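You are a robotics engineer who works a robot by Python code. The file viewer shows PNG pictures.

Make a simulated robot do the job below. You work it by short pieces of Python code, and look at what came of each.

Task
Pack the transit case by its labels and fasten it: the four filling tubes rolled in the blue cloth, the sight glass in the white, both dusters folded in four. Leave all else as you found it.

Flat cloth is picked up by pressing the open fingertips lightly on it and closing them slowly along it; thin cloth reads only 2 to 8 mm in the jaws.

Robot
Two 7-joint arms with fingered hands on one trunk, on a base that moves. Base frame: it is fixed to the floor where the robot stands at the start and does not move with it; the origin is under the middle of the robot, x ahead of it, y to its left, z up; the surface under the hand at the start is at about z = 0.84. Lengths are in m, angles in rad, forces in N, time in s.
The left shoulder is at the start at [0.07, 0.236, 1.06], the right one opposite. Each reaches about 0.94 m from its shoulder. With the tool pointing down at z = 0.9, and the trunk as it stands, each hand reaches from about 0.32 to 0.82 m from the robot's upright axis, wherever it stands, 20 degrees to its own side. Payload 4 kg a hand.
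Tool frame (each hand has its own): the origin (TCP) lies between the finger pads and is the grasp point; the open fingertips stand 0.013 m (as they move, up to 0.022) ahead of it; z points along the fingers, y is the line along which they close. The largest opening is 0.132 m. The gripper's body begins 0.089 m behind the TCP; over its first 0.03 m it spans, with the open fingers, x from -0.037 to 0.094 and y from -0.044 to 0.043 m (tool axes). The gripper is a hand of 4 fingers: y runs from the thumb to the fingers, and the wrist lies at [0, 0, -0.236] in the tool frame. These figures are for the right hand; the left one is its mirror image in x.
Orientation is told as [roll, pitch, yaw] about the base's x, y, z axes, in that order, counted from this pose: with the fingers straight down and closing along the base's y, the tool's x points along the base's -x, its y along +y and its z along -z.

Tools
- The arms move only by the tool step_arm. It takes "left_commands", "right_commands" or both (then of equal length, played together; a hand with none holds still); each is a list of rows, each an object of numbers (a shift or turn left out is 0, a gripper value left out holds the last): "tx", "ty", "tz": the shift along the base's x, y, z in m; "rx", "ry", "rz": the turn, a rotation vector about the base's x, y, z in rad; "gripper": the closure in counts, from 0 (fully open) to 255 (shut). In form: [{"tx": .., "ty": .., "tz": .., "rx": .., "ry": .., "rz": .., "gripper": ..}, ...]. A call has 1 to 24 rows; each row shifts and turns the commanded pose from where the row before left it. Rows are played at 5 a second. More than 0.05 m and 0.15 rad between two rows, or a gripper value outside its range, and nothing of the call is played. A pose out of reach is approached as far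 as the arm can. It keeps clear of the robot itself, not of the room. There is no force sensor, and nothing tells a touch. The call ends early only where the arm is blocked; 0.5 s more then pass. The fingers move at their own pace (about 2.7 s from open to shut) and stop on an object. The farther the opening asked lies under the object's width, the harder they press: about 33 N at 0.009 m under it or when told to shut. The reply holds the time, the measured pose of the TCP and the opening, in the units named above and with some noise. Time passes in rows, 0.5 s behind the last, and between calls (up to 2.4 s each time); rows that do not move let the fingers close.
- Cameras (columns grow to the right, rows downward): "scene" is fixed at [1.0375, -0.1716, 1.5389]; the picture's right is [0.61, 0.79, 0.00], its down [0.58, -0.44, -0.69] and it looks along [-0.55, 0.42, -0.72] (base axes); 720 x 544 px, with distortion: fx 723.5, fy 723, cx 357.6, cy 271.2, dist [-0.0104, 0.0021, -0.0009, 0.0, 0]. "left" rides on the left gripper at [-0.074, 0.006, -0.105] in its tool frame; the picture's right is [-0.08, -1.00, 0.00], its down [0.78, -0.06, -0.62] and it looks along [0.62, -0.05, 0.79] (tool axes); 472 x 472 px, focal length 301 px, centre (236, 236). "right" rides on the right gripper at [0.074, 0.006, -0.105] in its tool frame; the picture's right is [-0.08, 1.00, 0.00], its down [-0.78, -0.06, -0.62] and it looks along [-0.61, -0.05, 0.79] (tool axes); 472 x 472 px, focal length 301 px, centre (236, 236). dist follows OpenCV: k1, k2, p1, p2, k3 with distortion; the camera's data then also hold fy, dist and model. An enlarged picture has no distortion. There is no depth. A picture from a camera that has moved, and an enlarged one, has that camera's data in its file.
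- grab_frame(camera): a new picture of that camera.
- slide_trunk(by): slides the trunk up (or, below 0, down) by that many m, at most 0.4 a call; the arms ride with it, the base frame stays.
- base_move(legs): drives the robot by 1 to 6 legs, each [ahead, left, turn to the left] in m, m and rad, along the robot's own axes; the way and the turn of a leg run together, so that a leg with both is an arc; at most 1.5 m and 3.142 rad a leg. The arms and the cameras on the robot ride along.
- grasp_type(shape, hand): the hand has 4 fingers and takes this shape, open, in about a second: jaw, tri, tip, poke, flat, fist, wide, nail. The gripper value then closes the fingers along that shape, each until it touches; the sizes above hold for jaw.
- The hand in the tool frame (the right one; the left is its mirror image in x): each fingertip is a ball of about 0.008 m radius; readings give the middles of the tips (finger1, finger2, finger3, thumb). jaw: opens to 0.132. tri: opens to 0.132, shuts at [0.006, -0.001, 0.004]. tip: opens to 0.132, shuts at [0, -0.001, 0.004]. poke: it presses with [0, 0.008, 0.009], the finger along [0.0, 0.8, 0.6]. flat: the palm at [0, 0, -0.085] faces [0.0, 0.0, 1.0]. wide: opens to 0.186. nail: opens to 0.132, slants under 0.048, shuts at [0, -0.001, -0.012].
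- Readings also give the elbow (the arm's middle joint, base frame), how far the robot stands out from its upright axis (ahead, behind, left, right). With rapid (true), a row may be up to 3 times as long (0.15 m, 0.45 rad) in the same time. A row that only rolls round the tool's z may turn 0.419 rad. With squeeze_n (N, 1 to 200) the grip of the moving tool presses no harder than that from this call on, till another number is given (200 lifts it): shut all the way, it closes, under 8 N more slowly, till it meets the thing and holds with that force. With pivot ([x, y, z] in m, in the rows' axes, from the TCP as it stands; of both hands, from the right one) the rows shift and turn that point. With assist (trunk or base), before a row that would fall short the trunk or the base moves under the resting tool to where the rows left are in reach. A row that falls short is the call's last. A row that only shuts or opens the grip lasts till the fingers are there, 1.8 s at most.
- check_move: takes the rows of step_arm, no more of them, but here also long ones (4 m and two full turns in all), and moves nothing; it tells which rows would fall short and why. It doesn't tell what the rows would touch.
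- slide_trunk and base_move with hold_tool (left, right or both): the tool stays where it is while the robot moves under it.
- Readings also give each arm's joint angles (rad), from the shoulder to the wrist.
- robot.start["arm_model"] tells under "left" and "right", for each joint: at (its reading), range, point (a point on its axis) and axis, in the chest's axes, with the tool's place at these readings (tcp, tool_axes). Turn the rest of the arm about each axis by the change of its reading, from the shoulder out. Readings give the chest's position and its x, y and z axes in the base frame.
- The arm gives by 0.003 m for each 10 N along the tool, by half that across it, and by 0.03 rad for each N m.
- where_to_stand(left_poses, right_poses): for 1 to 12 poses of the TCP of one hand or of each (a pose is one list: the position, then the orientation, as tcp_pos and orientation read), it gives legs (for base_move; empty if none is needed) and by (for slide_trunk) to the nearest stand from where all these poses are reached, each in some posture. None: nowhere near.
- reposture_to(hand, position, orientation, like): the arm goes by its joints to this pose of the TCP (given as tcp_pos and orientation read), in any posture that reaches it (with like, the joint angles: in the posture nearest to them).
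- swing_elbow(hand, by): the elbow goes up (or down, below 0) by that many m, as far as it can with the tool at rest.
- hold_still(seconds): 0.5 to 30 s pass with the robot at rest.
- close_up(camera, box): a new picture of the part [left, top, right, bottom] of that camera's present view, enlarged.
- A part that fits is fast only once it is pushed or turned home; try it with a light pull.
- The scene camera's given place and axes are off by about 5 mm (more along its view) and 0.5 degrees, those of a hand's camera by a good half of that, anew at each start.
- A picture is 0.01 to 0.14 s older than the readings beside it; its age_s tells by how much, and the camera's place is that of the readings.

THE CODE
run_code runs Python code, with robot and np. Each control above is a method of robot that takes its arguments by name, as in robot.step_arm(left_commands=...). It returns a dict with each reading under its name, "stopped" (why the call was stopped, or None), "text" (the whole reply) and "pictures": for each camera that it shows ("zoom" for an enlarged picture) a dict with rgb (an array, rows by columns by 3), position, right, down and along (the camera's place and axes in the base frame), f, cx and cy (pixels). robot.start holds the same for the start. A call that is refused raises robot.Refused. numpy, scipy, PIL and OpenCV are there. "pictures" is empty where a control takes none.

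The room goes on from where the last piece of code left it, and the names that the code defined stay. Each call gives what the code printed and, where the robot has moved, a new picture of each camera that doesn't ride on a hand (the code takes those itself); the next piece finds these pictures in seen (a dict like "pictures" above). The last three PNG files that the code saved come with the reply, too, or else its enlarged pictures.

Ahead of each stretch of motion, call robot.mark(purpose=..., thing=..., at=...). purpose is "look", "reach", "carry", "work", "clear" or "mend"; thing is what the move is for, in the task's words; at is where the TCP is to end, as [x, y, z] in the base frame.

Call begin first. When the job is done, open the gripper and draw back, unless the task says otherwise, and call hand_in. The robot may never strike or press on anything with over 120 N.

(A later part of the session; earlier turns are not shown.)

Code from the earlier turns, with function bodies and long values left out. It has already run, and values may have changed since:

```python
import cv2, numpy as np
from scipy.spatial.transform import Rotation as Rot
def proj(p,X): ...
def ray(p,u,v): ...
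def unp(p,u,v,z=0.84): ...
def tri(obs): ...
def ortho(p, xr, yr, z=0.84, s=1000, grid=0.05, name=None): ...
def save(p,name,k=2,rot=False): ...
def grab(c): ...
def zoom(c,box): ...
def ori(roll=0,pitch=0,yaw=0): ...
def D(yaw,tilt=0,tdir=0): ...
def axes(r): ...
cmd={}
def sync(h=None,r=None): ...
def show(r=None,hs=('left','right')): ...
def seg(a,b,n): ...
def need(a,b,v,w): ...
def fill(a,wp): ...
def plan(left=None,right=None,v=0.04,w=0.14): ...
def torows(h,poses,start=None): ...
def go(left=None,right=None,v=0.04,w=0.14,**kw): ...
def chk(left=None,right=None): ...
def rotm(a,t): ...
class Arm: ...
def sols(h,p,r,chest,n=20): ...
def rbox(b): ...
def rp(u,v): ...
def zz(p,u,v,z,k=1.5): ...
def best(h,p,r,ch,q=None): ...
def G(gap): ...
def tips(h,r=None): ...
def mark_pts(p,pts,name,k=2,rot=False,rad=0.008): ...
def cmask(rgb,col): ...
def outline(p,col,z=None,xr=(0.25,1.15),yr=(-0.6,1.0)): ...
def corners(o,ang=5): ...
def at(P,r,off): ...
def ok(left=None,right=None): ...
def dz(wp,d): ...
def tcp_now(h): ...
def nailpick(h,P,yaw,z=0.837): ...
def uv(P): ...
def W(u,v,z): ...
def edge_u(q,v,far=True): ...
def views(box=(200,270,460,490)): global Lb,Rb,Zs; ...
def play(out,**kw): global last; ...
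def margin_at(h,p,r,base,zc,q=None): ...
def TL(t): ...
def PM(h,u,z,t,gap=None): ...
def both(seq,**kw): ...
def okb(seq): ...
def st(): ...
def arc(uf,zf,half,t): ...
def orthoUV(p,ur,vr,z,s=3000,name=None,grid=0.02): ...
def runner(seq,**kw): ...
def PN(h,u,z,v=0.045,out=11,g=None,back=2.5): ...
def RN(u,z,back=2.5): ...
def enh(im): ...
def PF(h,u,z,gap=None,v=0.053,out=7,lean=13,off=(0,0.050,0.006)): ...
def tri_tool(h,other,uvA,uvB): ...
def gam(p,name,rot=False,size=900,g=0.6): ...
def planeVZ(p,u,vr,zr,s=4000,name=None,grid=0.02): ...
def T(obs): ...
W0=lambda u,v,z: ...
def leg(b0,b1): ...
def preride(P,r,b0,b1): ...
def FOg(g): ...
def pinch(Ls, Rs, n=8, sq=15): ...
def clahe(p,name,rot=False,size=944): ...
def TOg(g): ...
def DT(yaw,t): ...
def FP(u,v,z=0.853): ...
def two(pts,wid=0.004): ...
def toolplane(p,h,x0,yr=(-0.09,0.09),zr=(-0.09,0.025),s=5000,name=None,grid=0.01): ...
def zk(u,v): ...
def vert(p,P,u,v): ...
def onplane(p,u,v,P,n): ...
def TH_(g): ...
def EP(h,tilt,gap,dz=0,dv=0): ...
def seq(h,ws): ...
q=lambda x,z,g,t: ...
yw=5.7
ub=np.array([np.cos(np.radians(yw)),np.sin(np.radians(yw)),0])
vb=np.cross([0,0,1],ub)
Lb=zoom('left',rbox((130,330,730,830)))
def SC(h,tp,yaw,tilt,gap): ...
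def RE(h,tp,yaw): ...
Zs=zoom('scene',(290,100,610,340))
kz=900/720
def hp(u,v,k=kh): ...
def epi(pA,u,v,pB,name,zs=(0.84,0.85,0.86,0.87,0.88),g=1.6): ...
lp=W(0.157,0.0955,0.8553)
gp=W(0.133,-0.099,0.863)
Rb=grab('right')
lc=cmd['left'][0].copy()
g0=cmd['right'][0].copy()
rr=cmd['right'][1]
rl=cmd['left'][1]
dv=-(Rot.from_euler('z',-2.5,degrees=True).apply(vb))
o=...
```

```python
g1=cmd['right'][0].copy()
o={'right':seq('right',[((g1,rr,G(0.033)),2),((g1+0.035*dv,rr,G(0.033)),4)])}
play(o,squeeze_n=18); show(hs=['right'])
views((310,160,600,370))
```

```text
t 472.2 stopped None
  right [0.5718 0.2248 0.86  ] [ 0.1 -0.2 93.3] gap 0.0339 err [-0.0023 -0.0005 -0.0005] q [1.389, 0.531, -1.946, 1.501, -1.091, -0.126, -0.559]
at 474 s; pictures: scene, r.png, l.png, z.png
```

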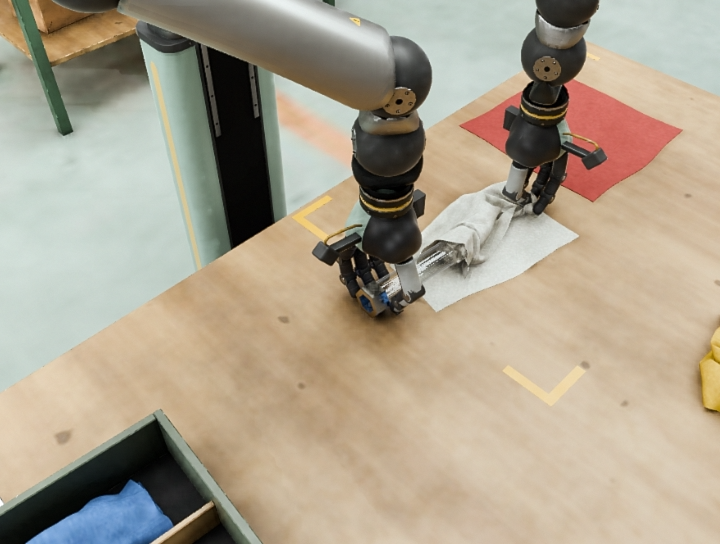

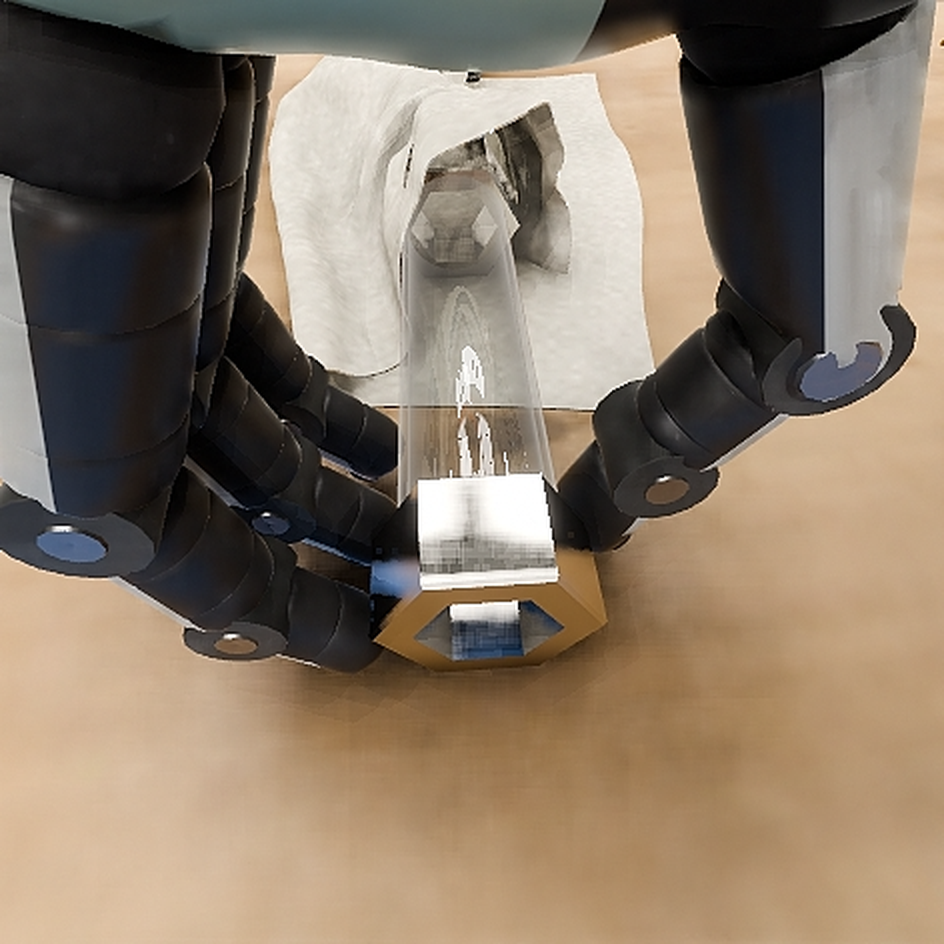

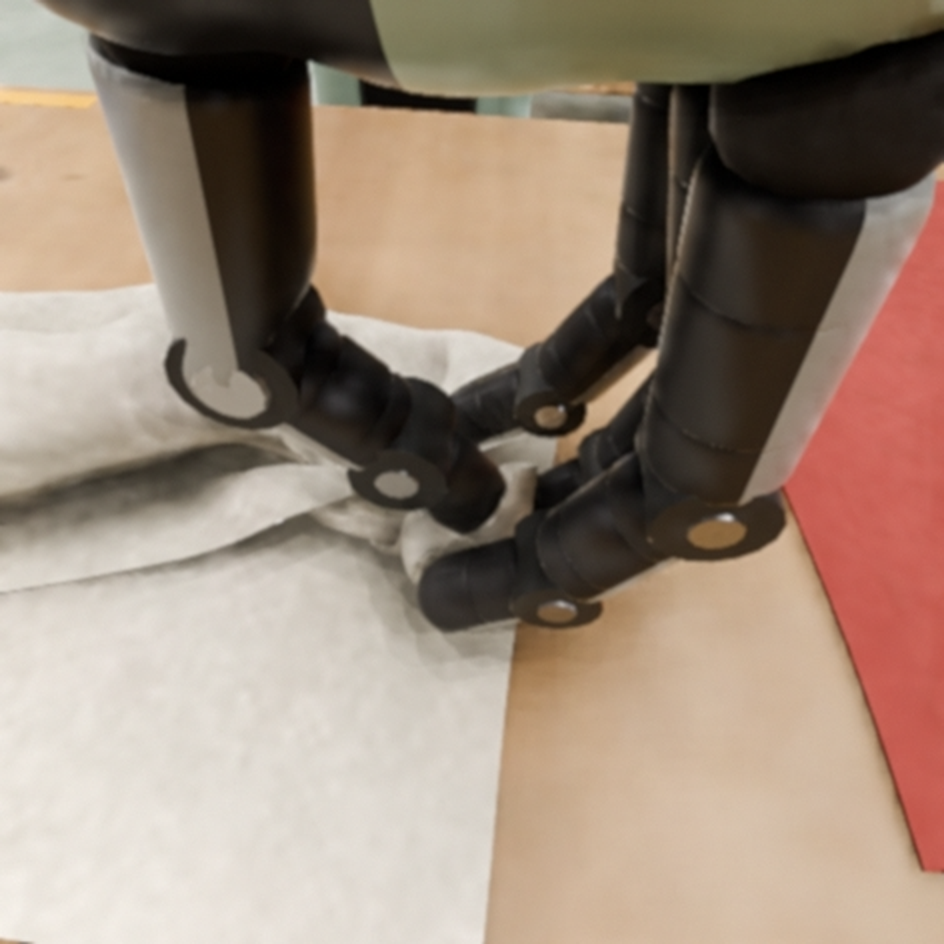

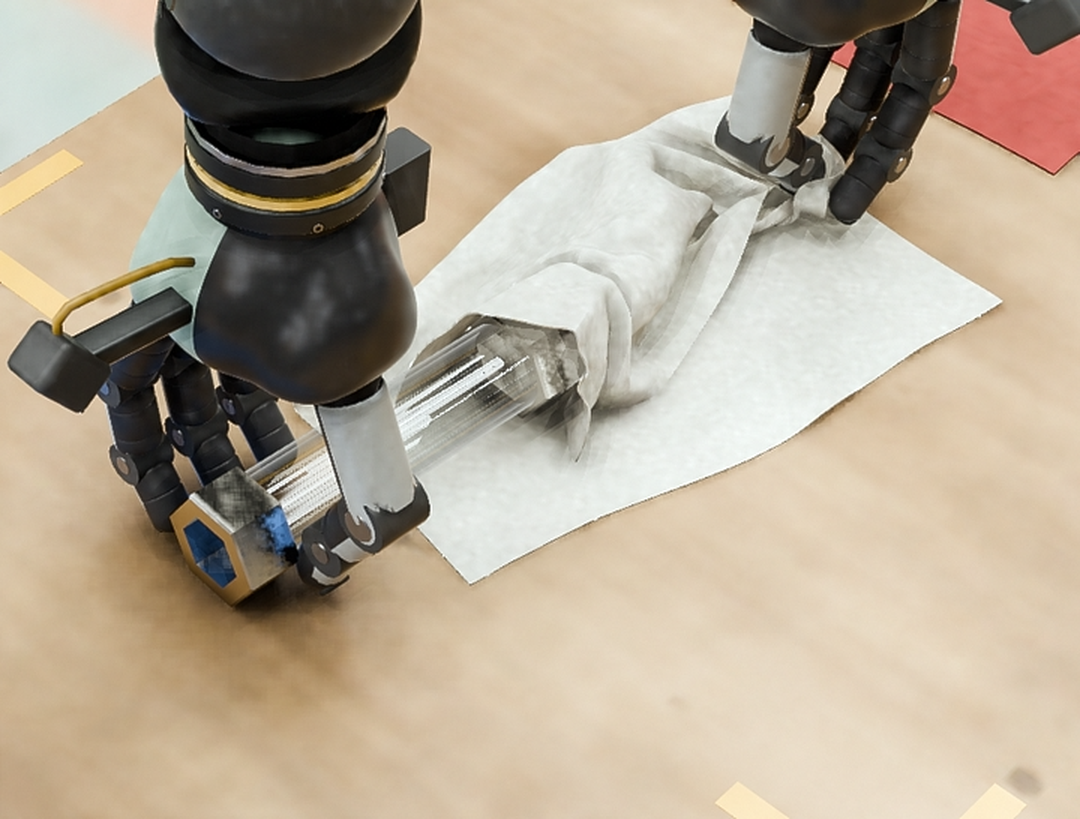

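```python
g2=cmd['right'][0]+0.125*dv
play({'right':seq('right',[((g2,rr,G(0.033)),11)])},squeeze_n=18)
robot.mark(purpose='mend',thing='white cloth',at=list(W(0.21,-0.09,0.92)))
play({'right':seq('right',[((g2+0.003*vb,rr,G(0.05)),2),((g2+0.004*vb+[0,0,0.003],rr,G(0.062)),2),((g2+0.01*vb+[0,0,0.05],rr,G(0.062)),3)])})
go(right=[(W(0.20,-0.20,0.935),D(125),G(0.05))],v=0.03,w=0.148)
Ra=grab('right')
show(); views((370,160,620,350))
```

```text
t 483.1 stopped None
  left [0.5554 0.5044 0.8549] [ 2.2 -0.3  5.6] gap 0.0 err [0.0014 0.0003 0.0044] q [1.433, 0.248, -2.053, 1.363, -1.07, -0.052, -2.0]
  right [0.5841 0.2121 0.9335] [  0.    0.1 125.1] gap 0.0503 err [-0.0023  0.0017 -0.0015] q [1.587, 0.578, -2.012, 1.623, -1.136, -0.014, -1.044]
at 484 s; pictures: scene, r.png, l.png, z.png
```

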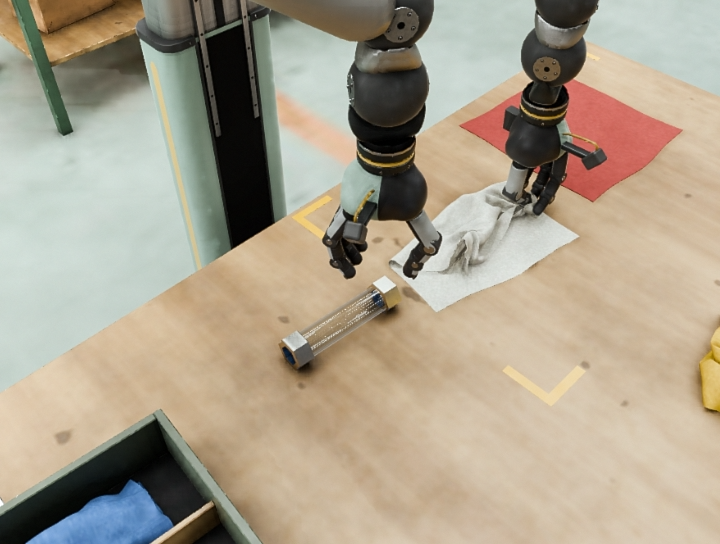

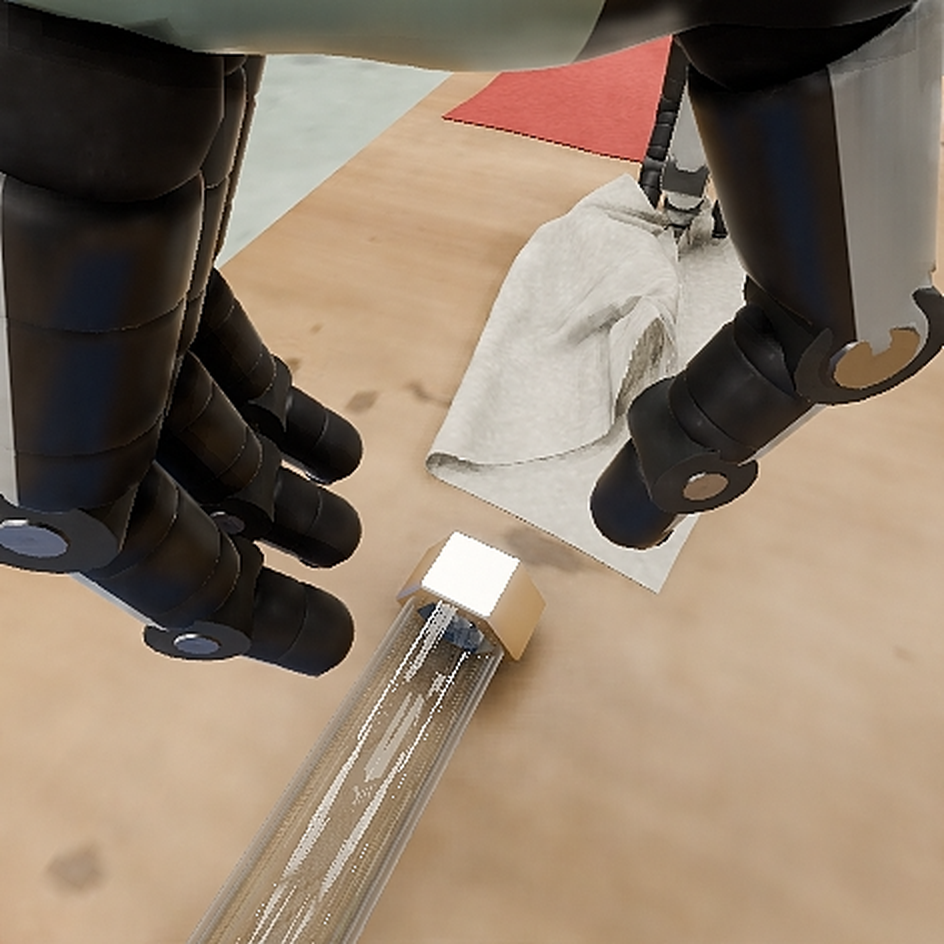

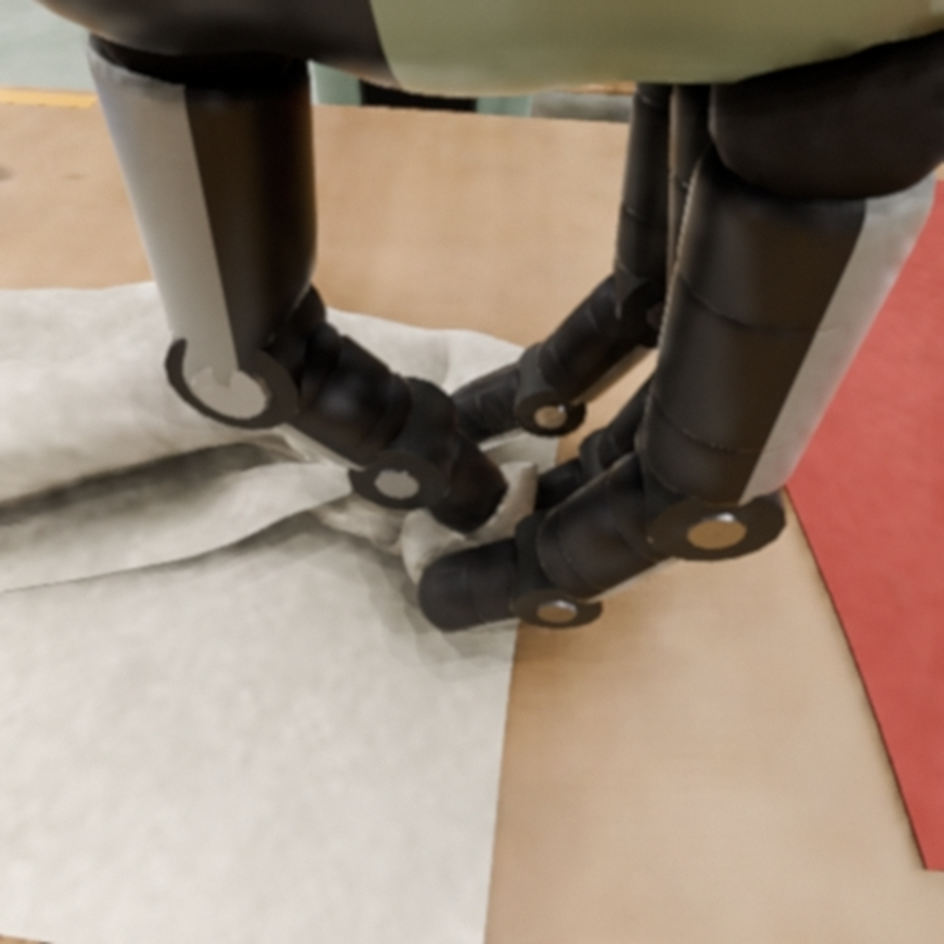

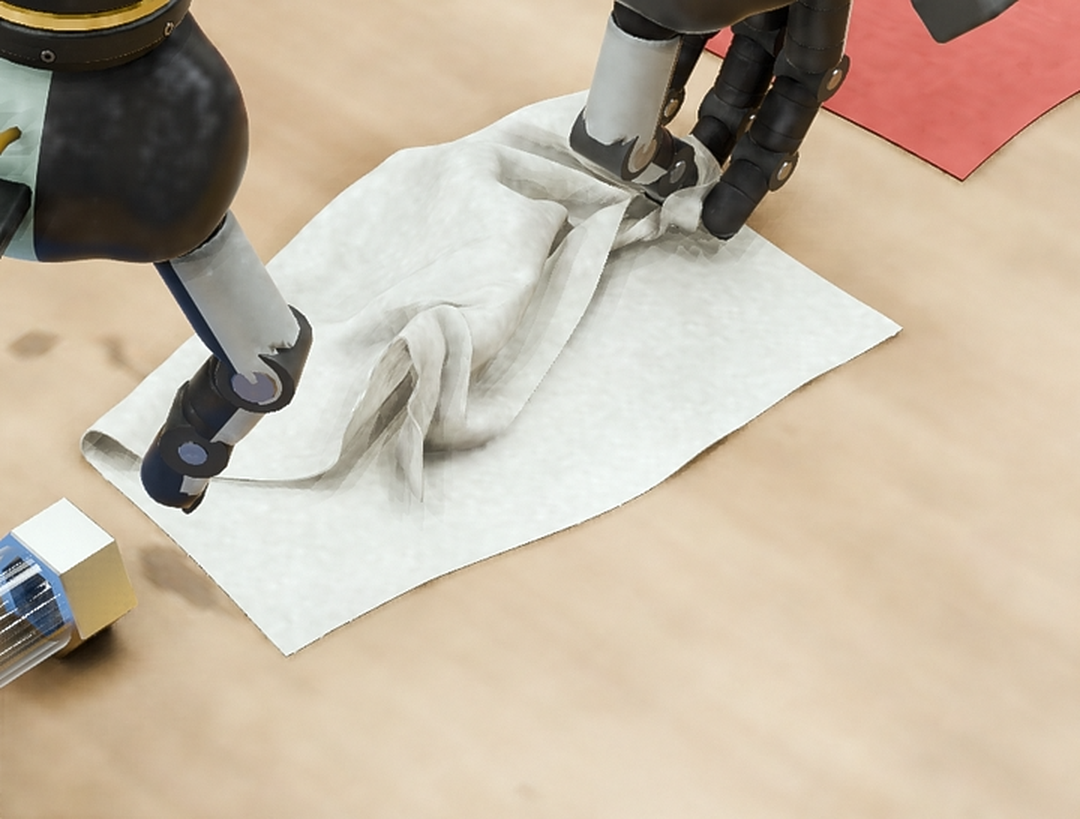

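```python
print([uv(zz(Zs,420,502,z)).round(4) for z in (0.84,0.85,0.86)],[uv(zz(Zs,405,340,z)).round(4) for z in (0.86,0.87,0.88)])
Za=zoom('scene',(435,215,505,285)); gam(Za,'z.png',size=900,g=1.8)
go(right=[(W(0.205,-0.10,0.925),D(165),G(0.04))],v=0.03,w=0.148); show(hs=['right'])
Rb=grab('right'); save(Rb,'r.png',rot=True)
Zc=zoom('right',rbox((400,420,800,820))); gam(Zc,'l.png',True,size=900,g=1.8)
```

```text
[array([ 0.2316, -0.071 ]), array([ 0.237, -0.079]), array([ 0.2424, -0.0869])] [array([ 0.1932, -0.0373]), array([ 0.1994, -0.046 ]), array([ 0.2055, -0.0546])]
t 488.0 stopped None
  right [0.5803 0.3122 0.9247] [  0.   -0.2 164.9] gap 0.041 err [-0.0011  0.0018 -0.0003] q [1.595, 0.305, -2.065, 1.501, -1.087, 0.058, -1.58]
at 489 s; pictures: scene, z.png, r.png, l.png
```

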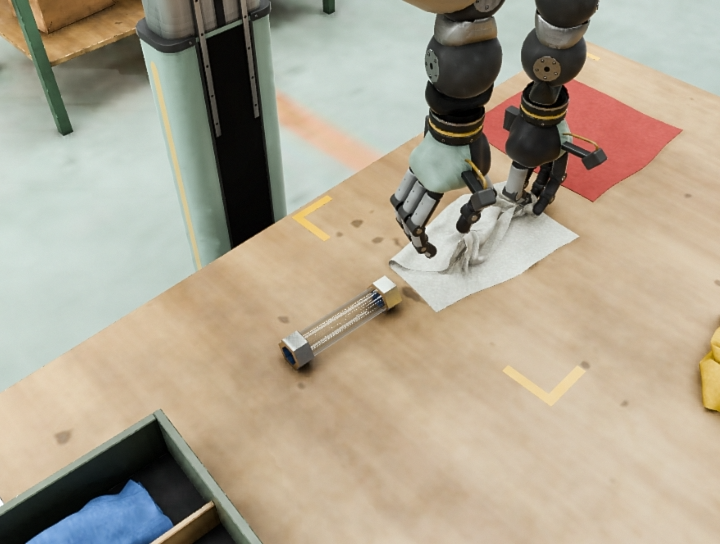

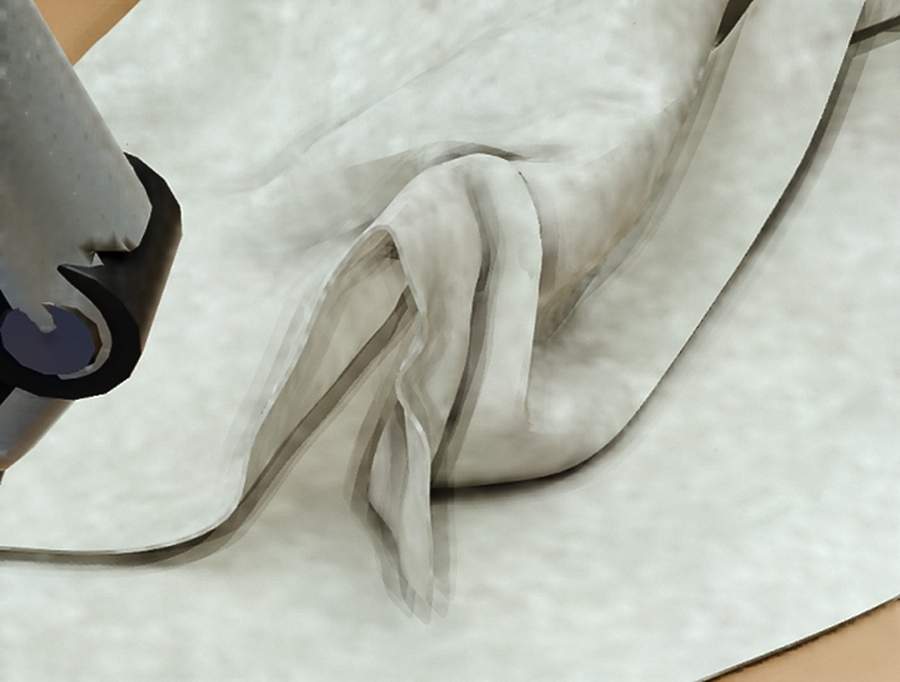

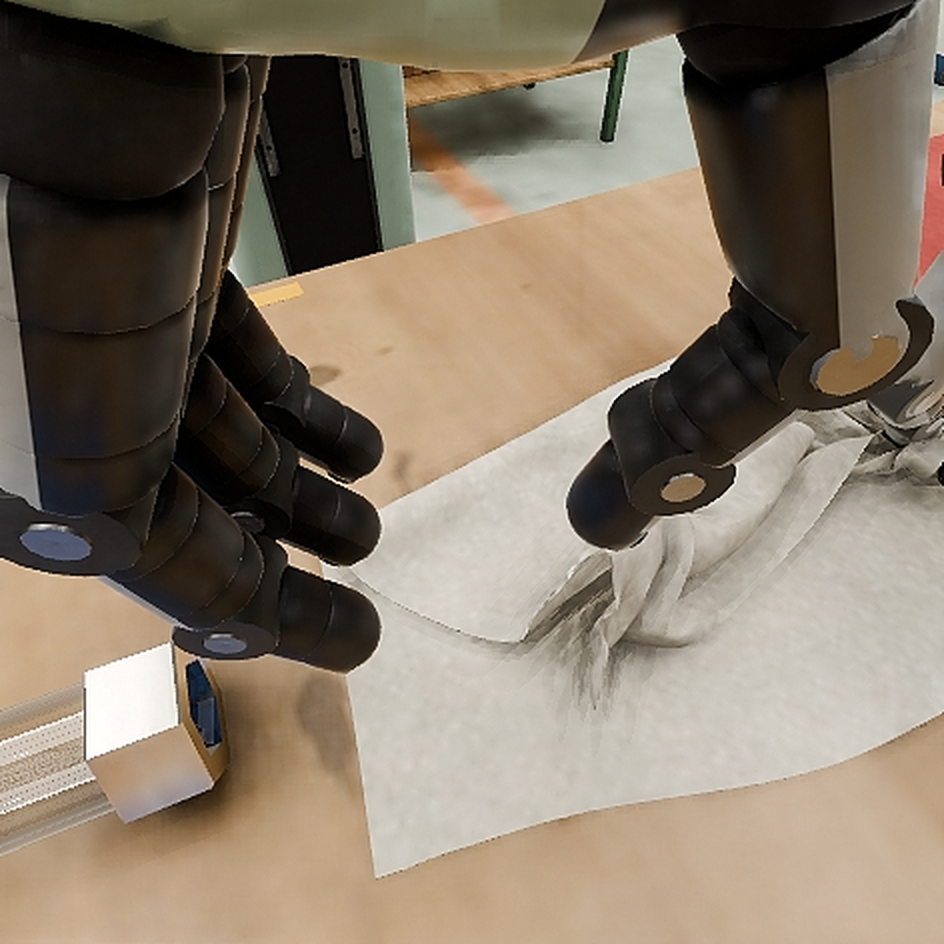

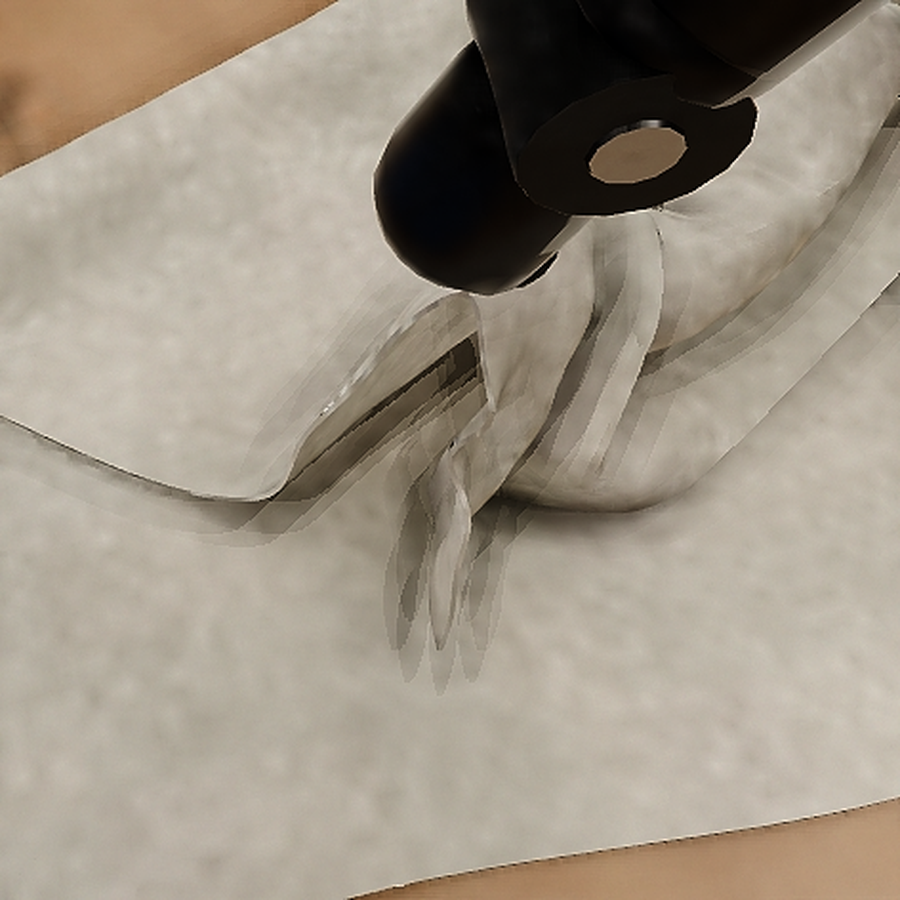

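```python
T([(Za,428/kz,598/kz),(Zc,*hp(441,648))]); T([(Za,398/kz,392/kz),(Zc,*hp(452,448))]); T([(Za,385/kz,228/kz),(Zc,*hp(462,292))]); T([(Za,424/kz,335/kz),(Zc,*hp(493,408))]); T([(Za,430/kz,470/kz),(Zc,*hp(470,520))]); T([(Za,235/kz,510/kz),(Zc,*hp(275,490))])
T([(Za,385/kz,228/kz),(Ra,*rp(655,322))])
```

```text
[0.6095 0.3395 0.8454] [ 0.2358 -0.0738] [0.0015 0.0015]
[0.5925 0.3462 0.8669] [ 0.2196 -0.0654] [0.0011 0.0011]
[0.5829 0.349  0.8886] [ 0.2104 -0.0617] [0.0006 0.0006]
[0.5922 0.3504 0.875 ] [ 0.2197 -0.0612] [0.0013 0.0013]
[0.5987 0.3478 0.8562] [ 0.2259 -0.0645] [0.001 0.001]
[0.5832 0.3271 0.8483] [ 0.2085 -0.0835] [0.0009 0.0009]
[0.5869 0.3438 0.8931] [ 0.2137 -0.0673] [0.0013 0.0013]
at 489 s; pictures: none, as the robot has not moved
```

```python
rp_=W(0.2245,-0.0665,0.859)+np.array([0.001,-0.0015,0]); rr=D(168)
go(right=[(rp_+[0.002,-0.002,0.035],rr,G(0.032)),(rp_,rr,G(0.03))],v=[0.018,0.01]); show(hs=['right'])
Zc=zoom('right',rbox((260,340,760,760))); gam(Zc,'l.png',True,size=900,g=1.5)
print(uv(tips('right')).round(4).tolist(),tips('right')[:,2].round(4))
```

```text
t 493.1 stopped None
  right [0.5978 0.3461 0.8587] [  0.2  -0.1 167.9] gap 0.0312 err [-0.0007  0.002  -0.0003] q [1.463, 0.141, -2.121, 1.22, -1.002, 0.082, -1.7]
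[[0.2398, -0.0946], [0.2178, -0.0882], [0.1963, -0.0814], [0.2325, -0.043]] [0.8538 0.8531 0.8535 0.8556]
at 493 s; pictures: scene, l.png
```

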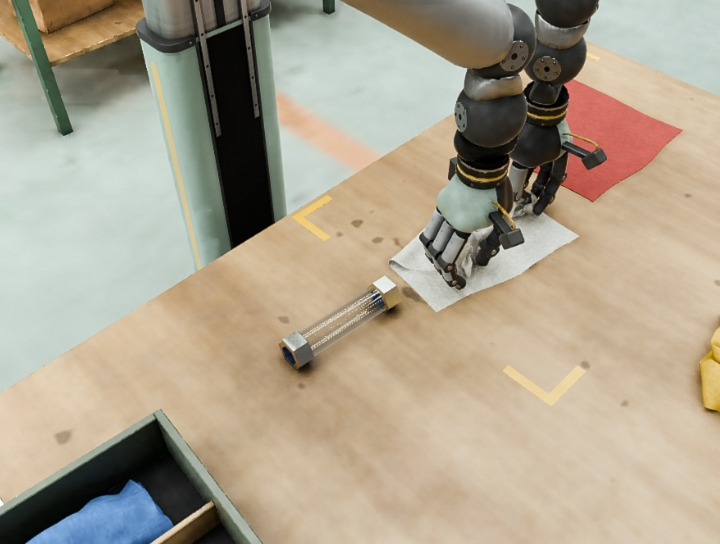

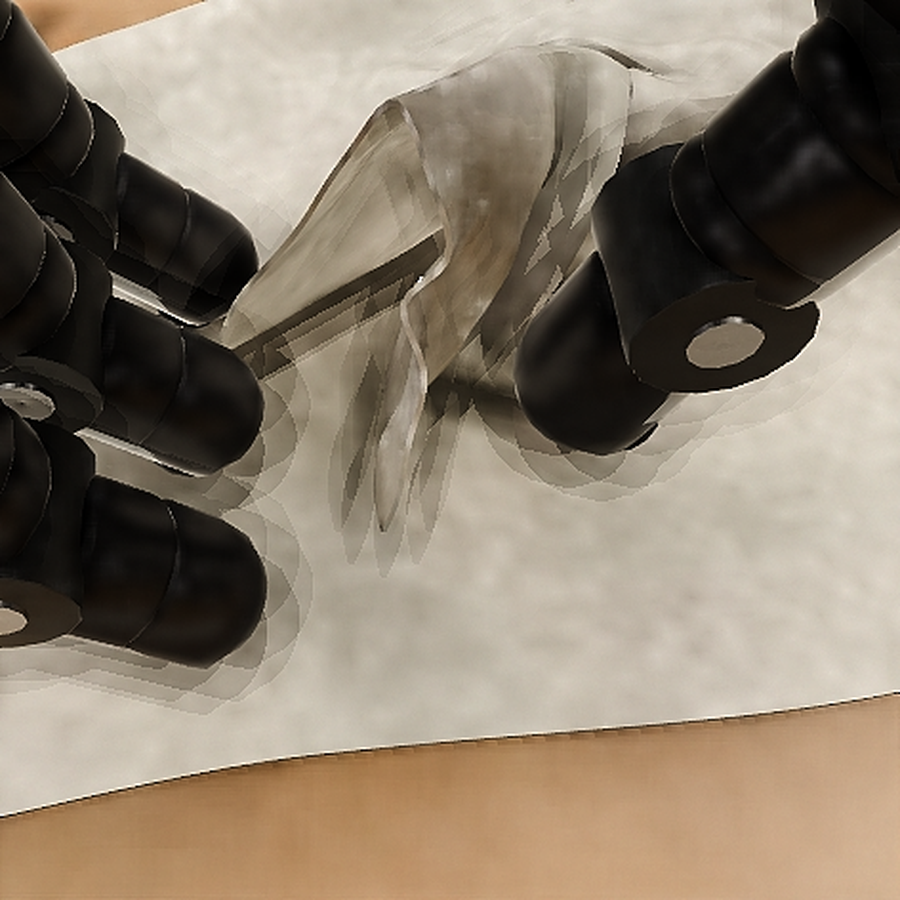

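```python
rp2=rp_-0.0055*ub+0.002*vb
play({'right':seq('right',[((rp2,rr,G(0.024)),2)])},squeeze_n=18)
pinch(None,(rp2,rr),n=5,sq=18); show(hs=['right'])
Zc=zoom('right',rbox((260,340,760,760))); gam(Zc,'r.png',True,size=800,g=1.5)
go(left=[(W(0.19,0.10,0.885),None,None)],right=[(W(0.205,-0.075,0.89),D(175),None)],v=0.008,squeeze_n=18); show()
Zc=zoom('right',rbox((200,340,800,840))); gam(Zc,'l.png',True,size=800,g=1.5)
Zs=zoom('scene',(370,140,620,330)); save(Zs,'z.png',k=1.5)
```

```text
t 498.6 stopped None
  right [0.5929 0.3494 0.8571] [  0.1  -0.1 167.9] gap 0.0013 err [ 0.0001  0.0038 -0.0019] q [1.463, 0.145, -2.115, 1.241, -1.004, 0.07, -1.686]
t 500.7 stopped None
  left [0.5479 0.5087 0.8859] [ 1.8 -0.1  5.6] gap 0.0 err [0.0013 0.0008 0.0009] q [1.489, 0.3, -2.025, 1.475, -1.115, -0.054, -1.957]
  right [0.5791 0.3386 0.8893] [ -0.1  -0.1 174.9] gap 0.0 err [ 0.0002  0.0034 -0.0007] q [1.541, 0.213, -2.11, 1.408, -1.026, 0.054, -1.735]
at 502 s; pictures: scene, r.png, l.png, z.png
```

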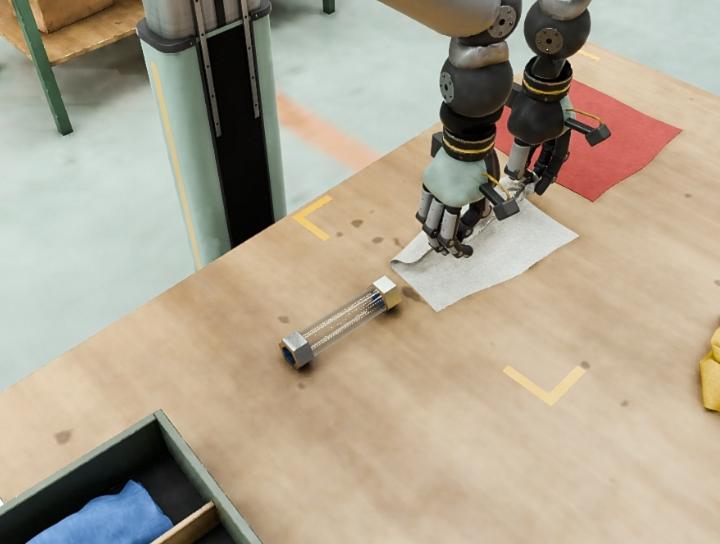

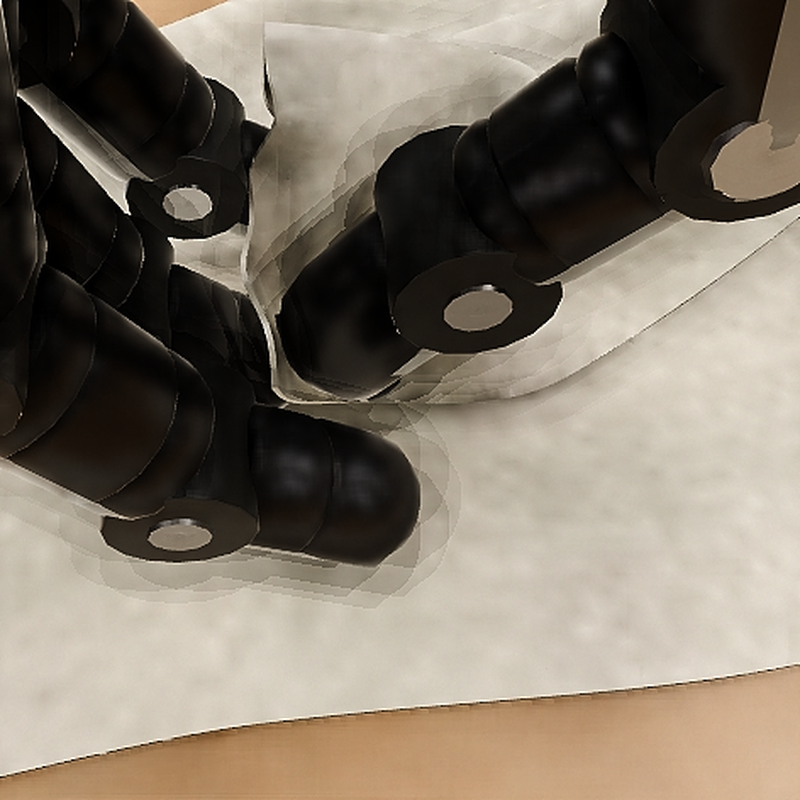

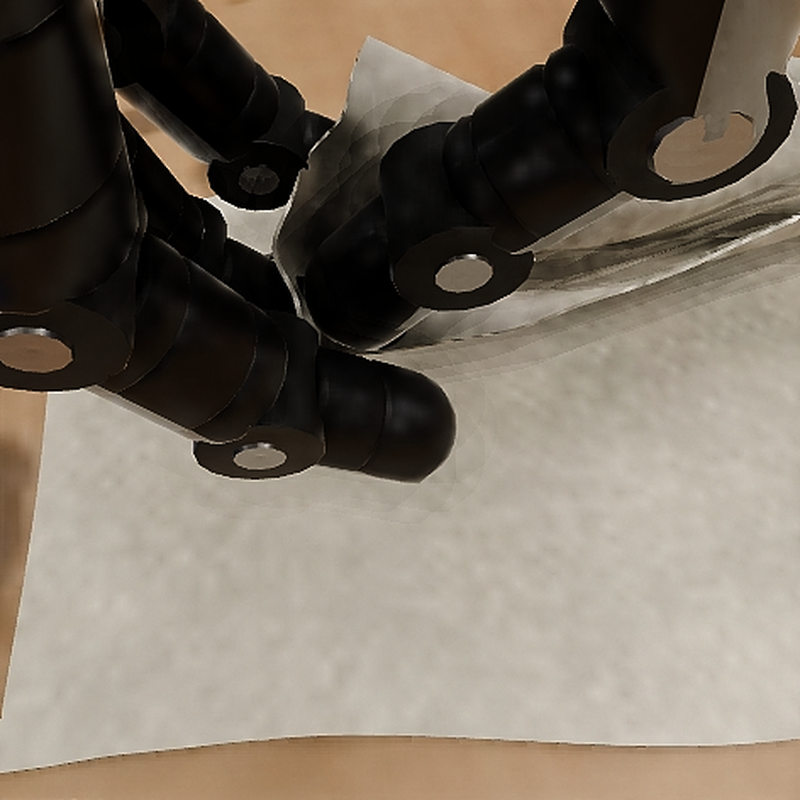

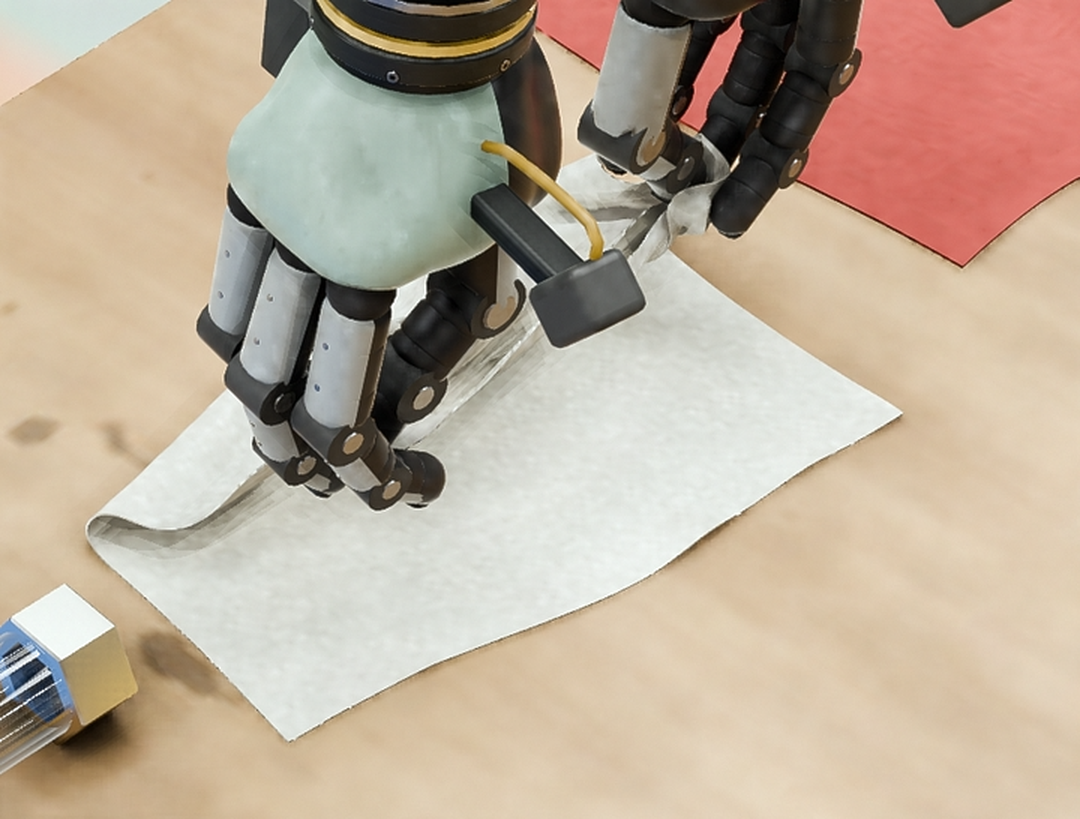

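```python
robot.mark(purpose='mend',thing='white cloth',at=list(W(0.30,0.10,1.15)))
Lw=[(W(0.18,0.10,0.96),DT(yw,0)),(W(0.235,0.098,1.09),None),(W(0.30,0.098,1.155),None)]
Rw=[(W(0.18,-0.10,0.96),DT(180+yw,0)),(W(0.235,-0.108,1.09),None),(W(0.30,-0.108,1.155),None)]
print(ok(left=Lw,right=Rw))
go(left=Lw,right=Rw,v=0.02,squeeze_n=18); show()
views((380,0,720,330))
```

```text
True
t 505.3 stopped None
  left [0.6595 0.5134 1.1553] [-0.6  0.2  5.3] gap 0.0 err [ 0.0032 -0.0034  0.0003] q [2.009, 0.15, -2.122, 1.18, -1.283, 0.583, -2.152]
  right [0.6767 0.3175 1.1524] [  -0.3   -0.3 -174.2] gap 0.0 err [-0.      0.0057 -0.0026] q [2.023, 0.162, -2.15, 1.204, -1.257, 0.595, -2.14]
at 507 s; pictures: scene, r.png, l.png, z.png
```

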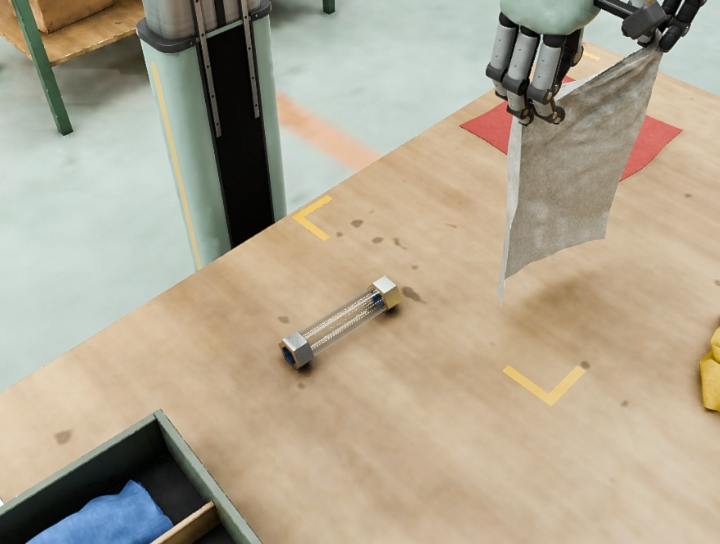

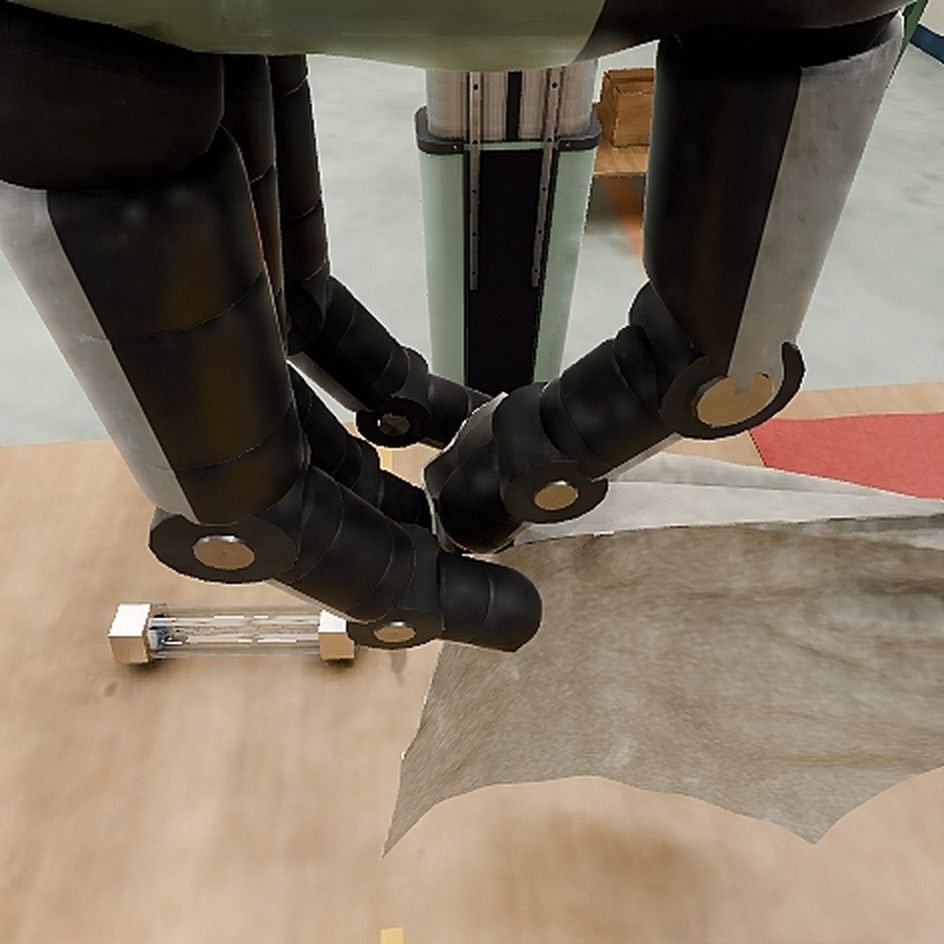

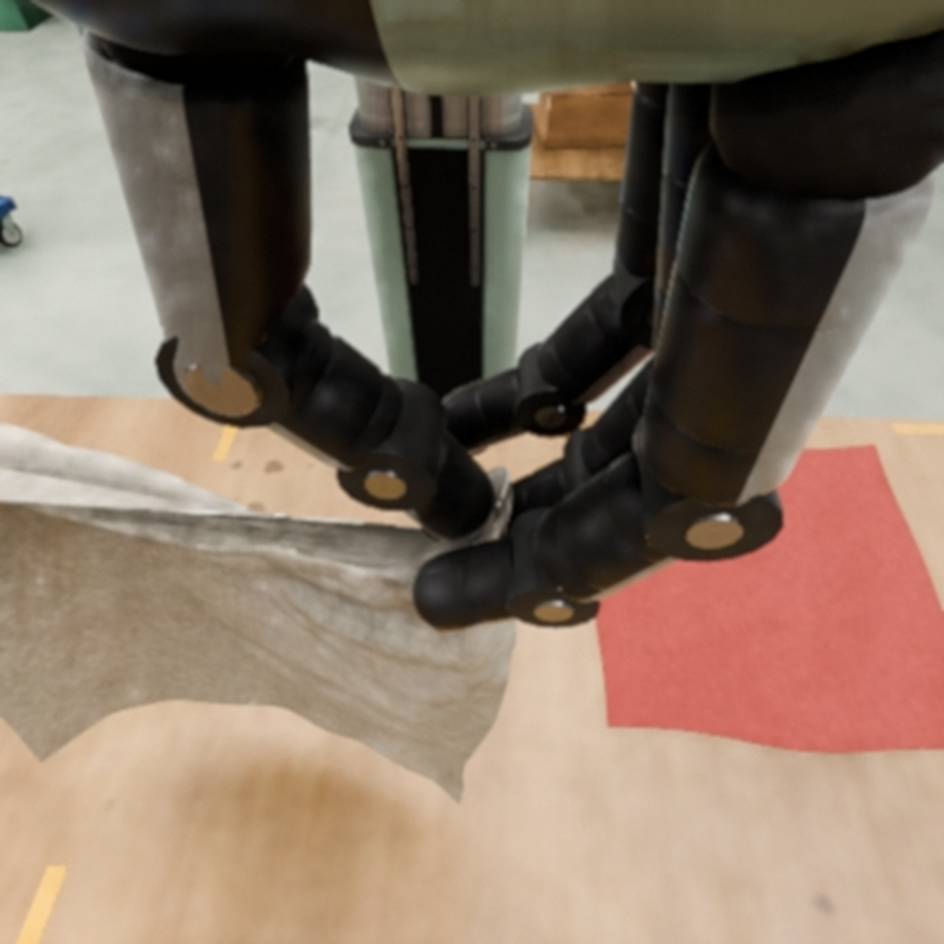

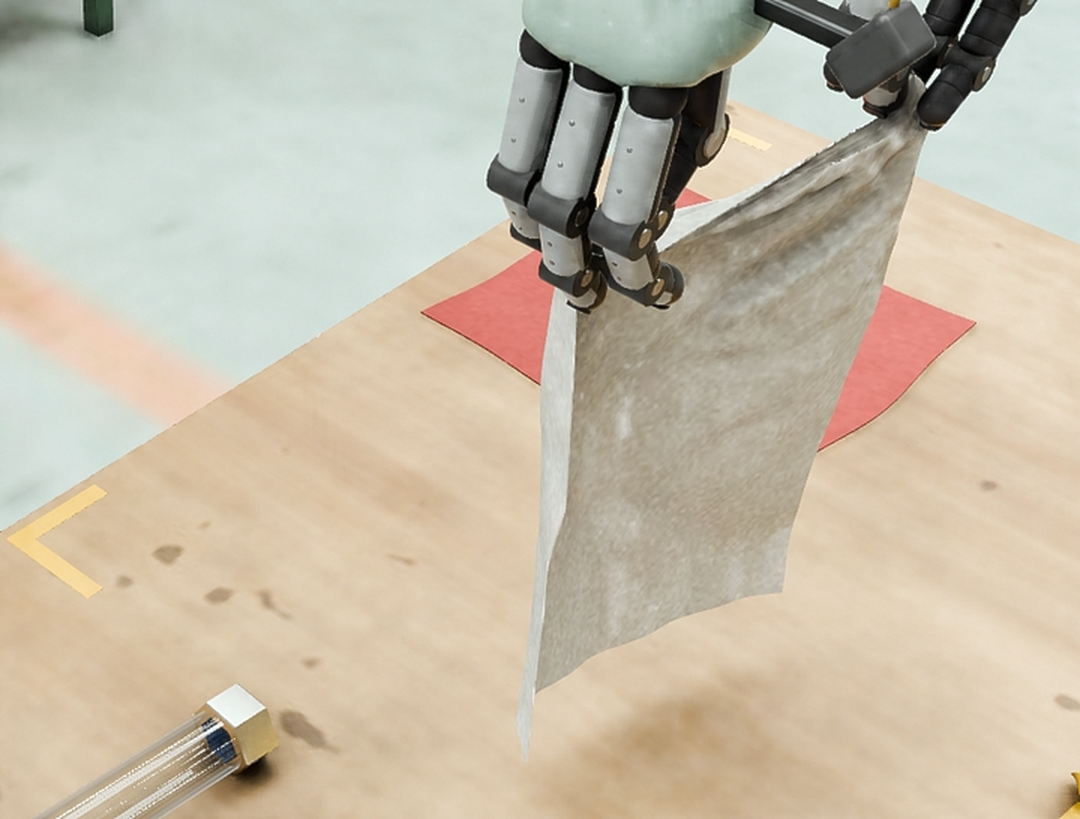

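```python
T([(Rb,*rp(384,856)),(Lb,*rp(43,761))]); T([(Rb,*rp(815,842)),(Lb,*rp(459,801))])
Lw=[(W(0.34,0.096,1.148),None),(W(0.315,0.096,1.125),None),(W(0.09,0.096,0.905),None),(W(0.035,0.096,0.866),None)]
Rw=[(W(0.34,-0.105,1.15),None),(W(0.315,-0.105,1.127),None),(W(0.09,-0.105,0.907),None),(W(0.035,-0.105,0.868),None)]
print(ok(left=Lw,right=Rw))
go(left=Lw,right=Rw,v=[0.015,0.015,0.022,0.014],squeeze_n=18); show()
views((310,110,630,360))
```

```text
[0.7055 0.2757 0.8967] [ 0.325  -0.1468] [0.0116 0.0116]
[0.6876 0.5062 0.8835] [0.3301 0.0844] [0.0155 0.0155]
True
t 515.2 stopped None
  left [0.3919 0.4906 0.8655] [-0.1 -0.1  5.6] gap 0.0 err [-0.0009  0.0021 -0.0005] q [1.515, 0.351, -2.203, 1.983, -0.979, -0.298, -1.583]
  right [0.4126 0.2902 0.8657] [   0.2   -0.1 -174.4] gap 0.0 err [-0.0002  0.0017 -0.0023] q [1.531, 0.354, -2.224, 1.988, -0.96, -0.29, -1.587]
at 517 s; pictures: scene, r.png, l.png, z.png
```

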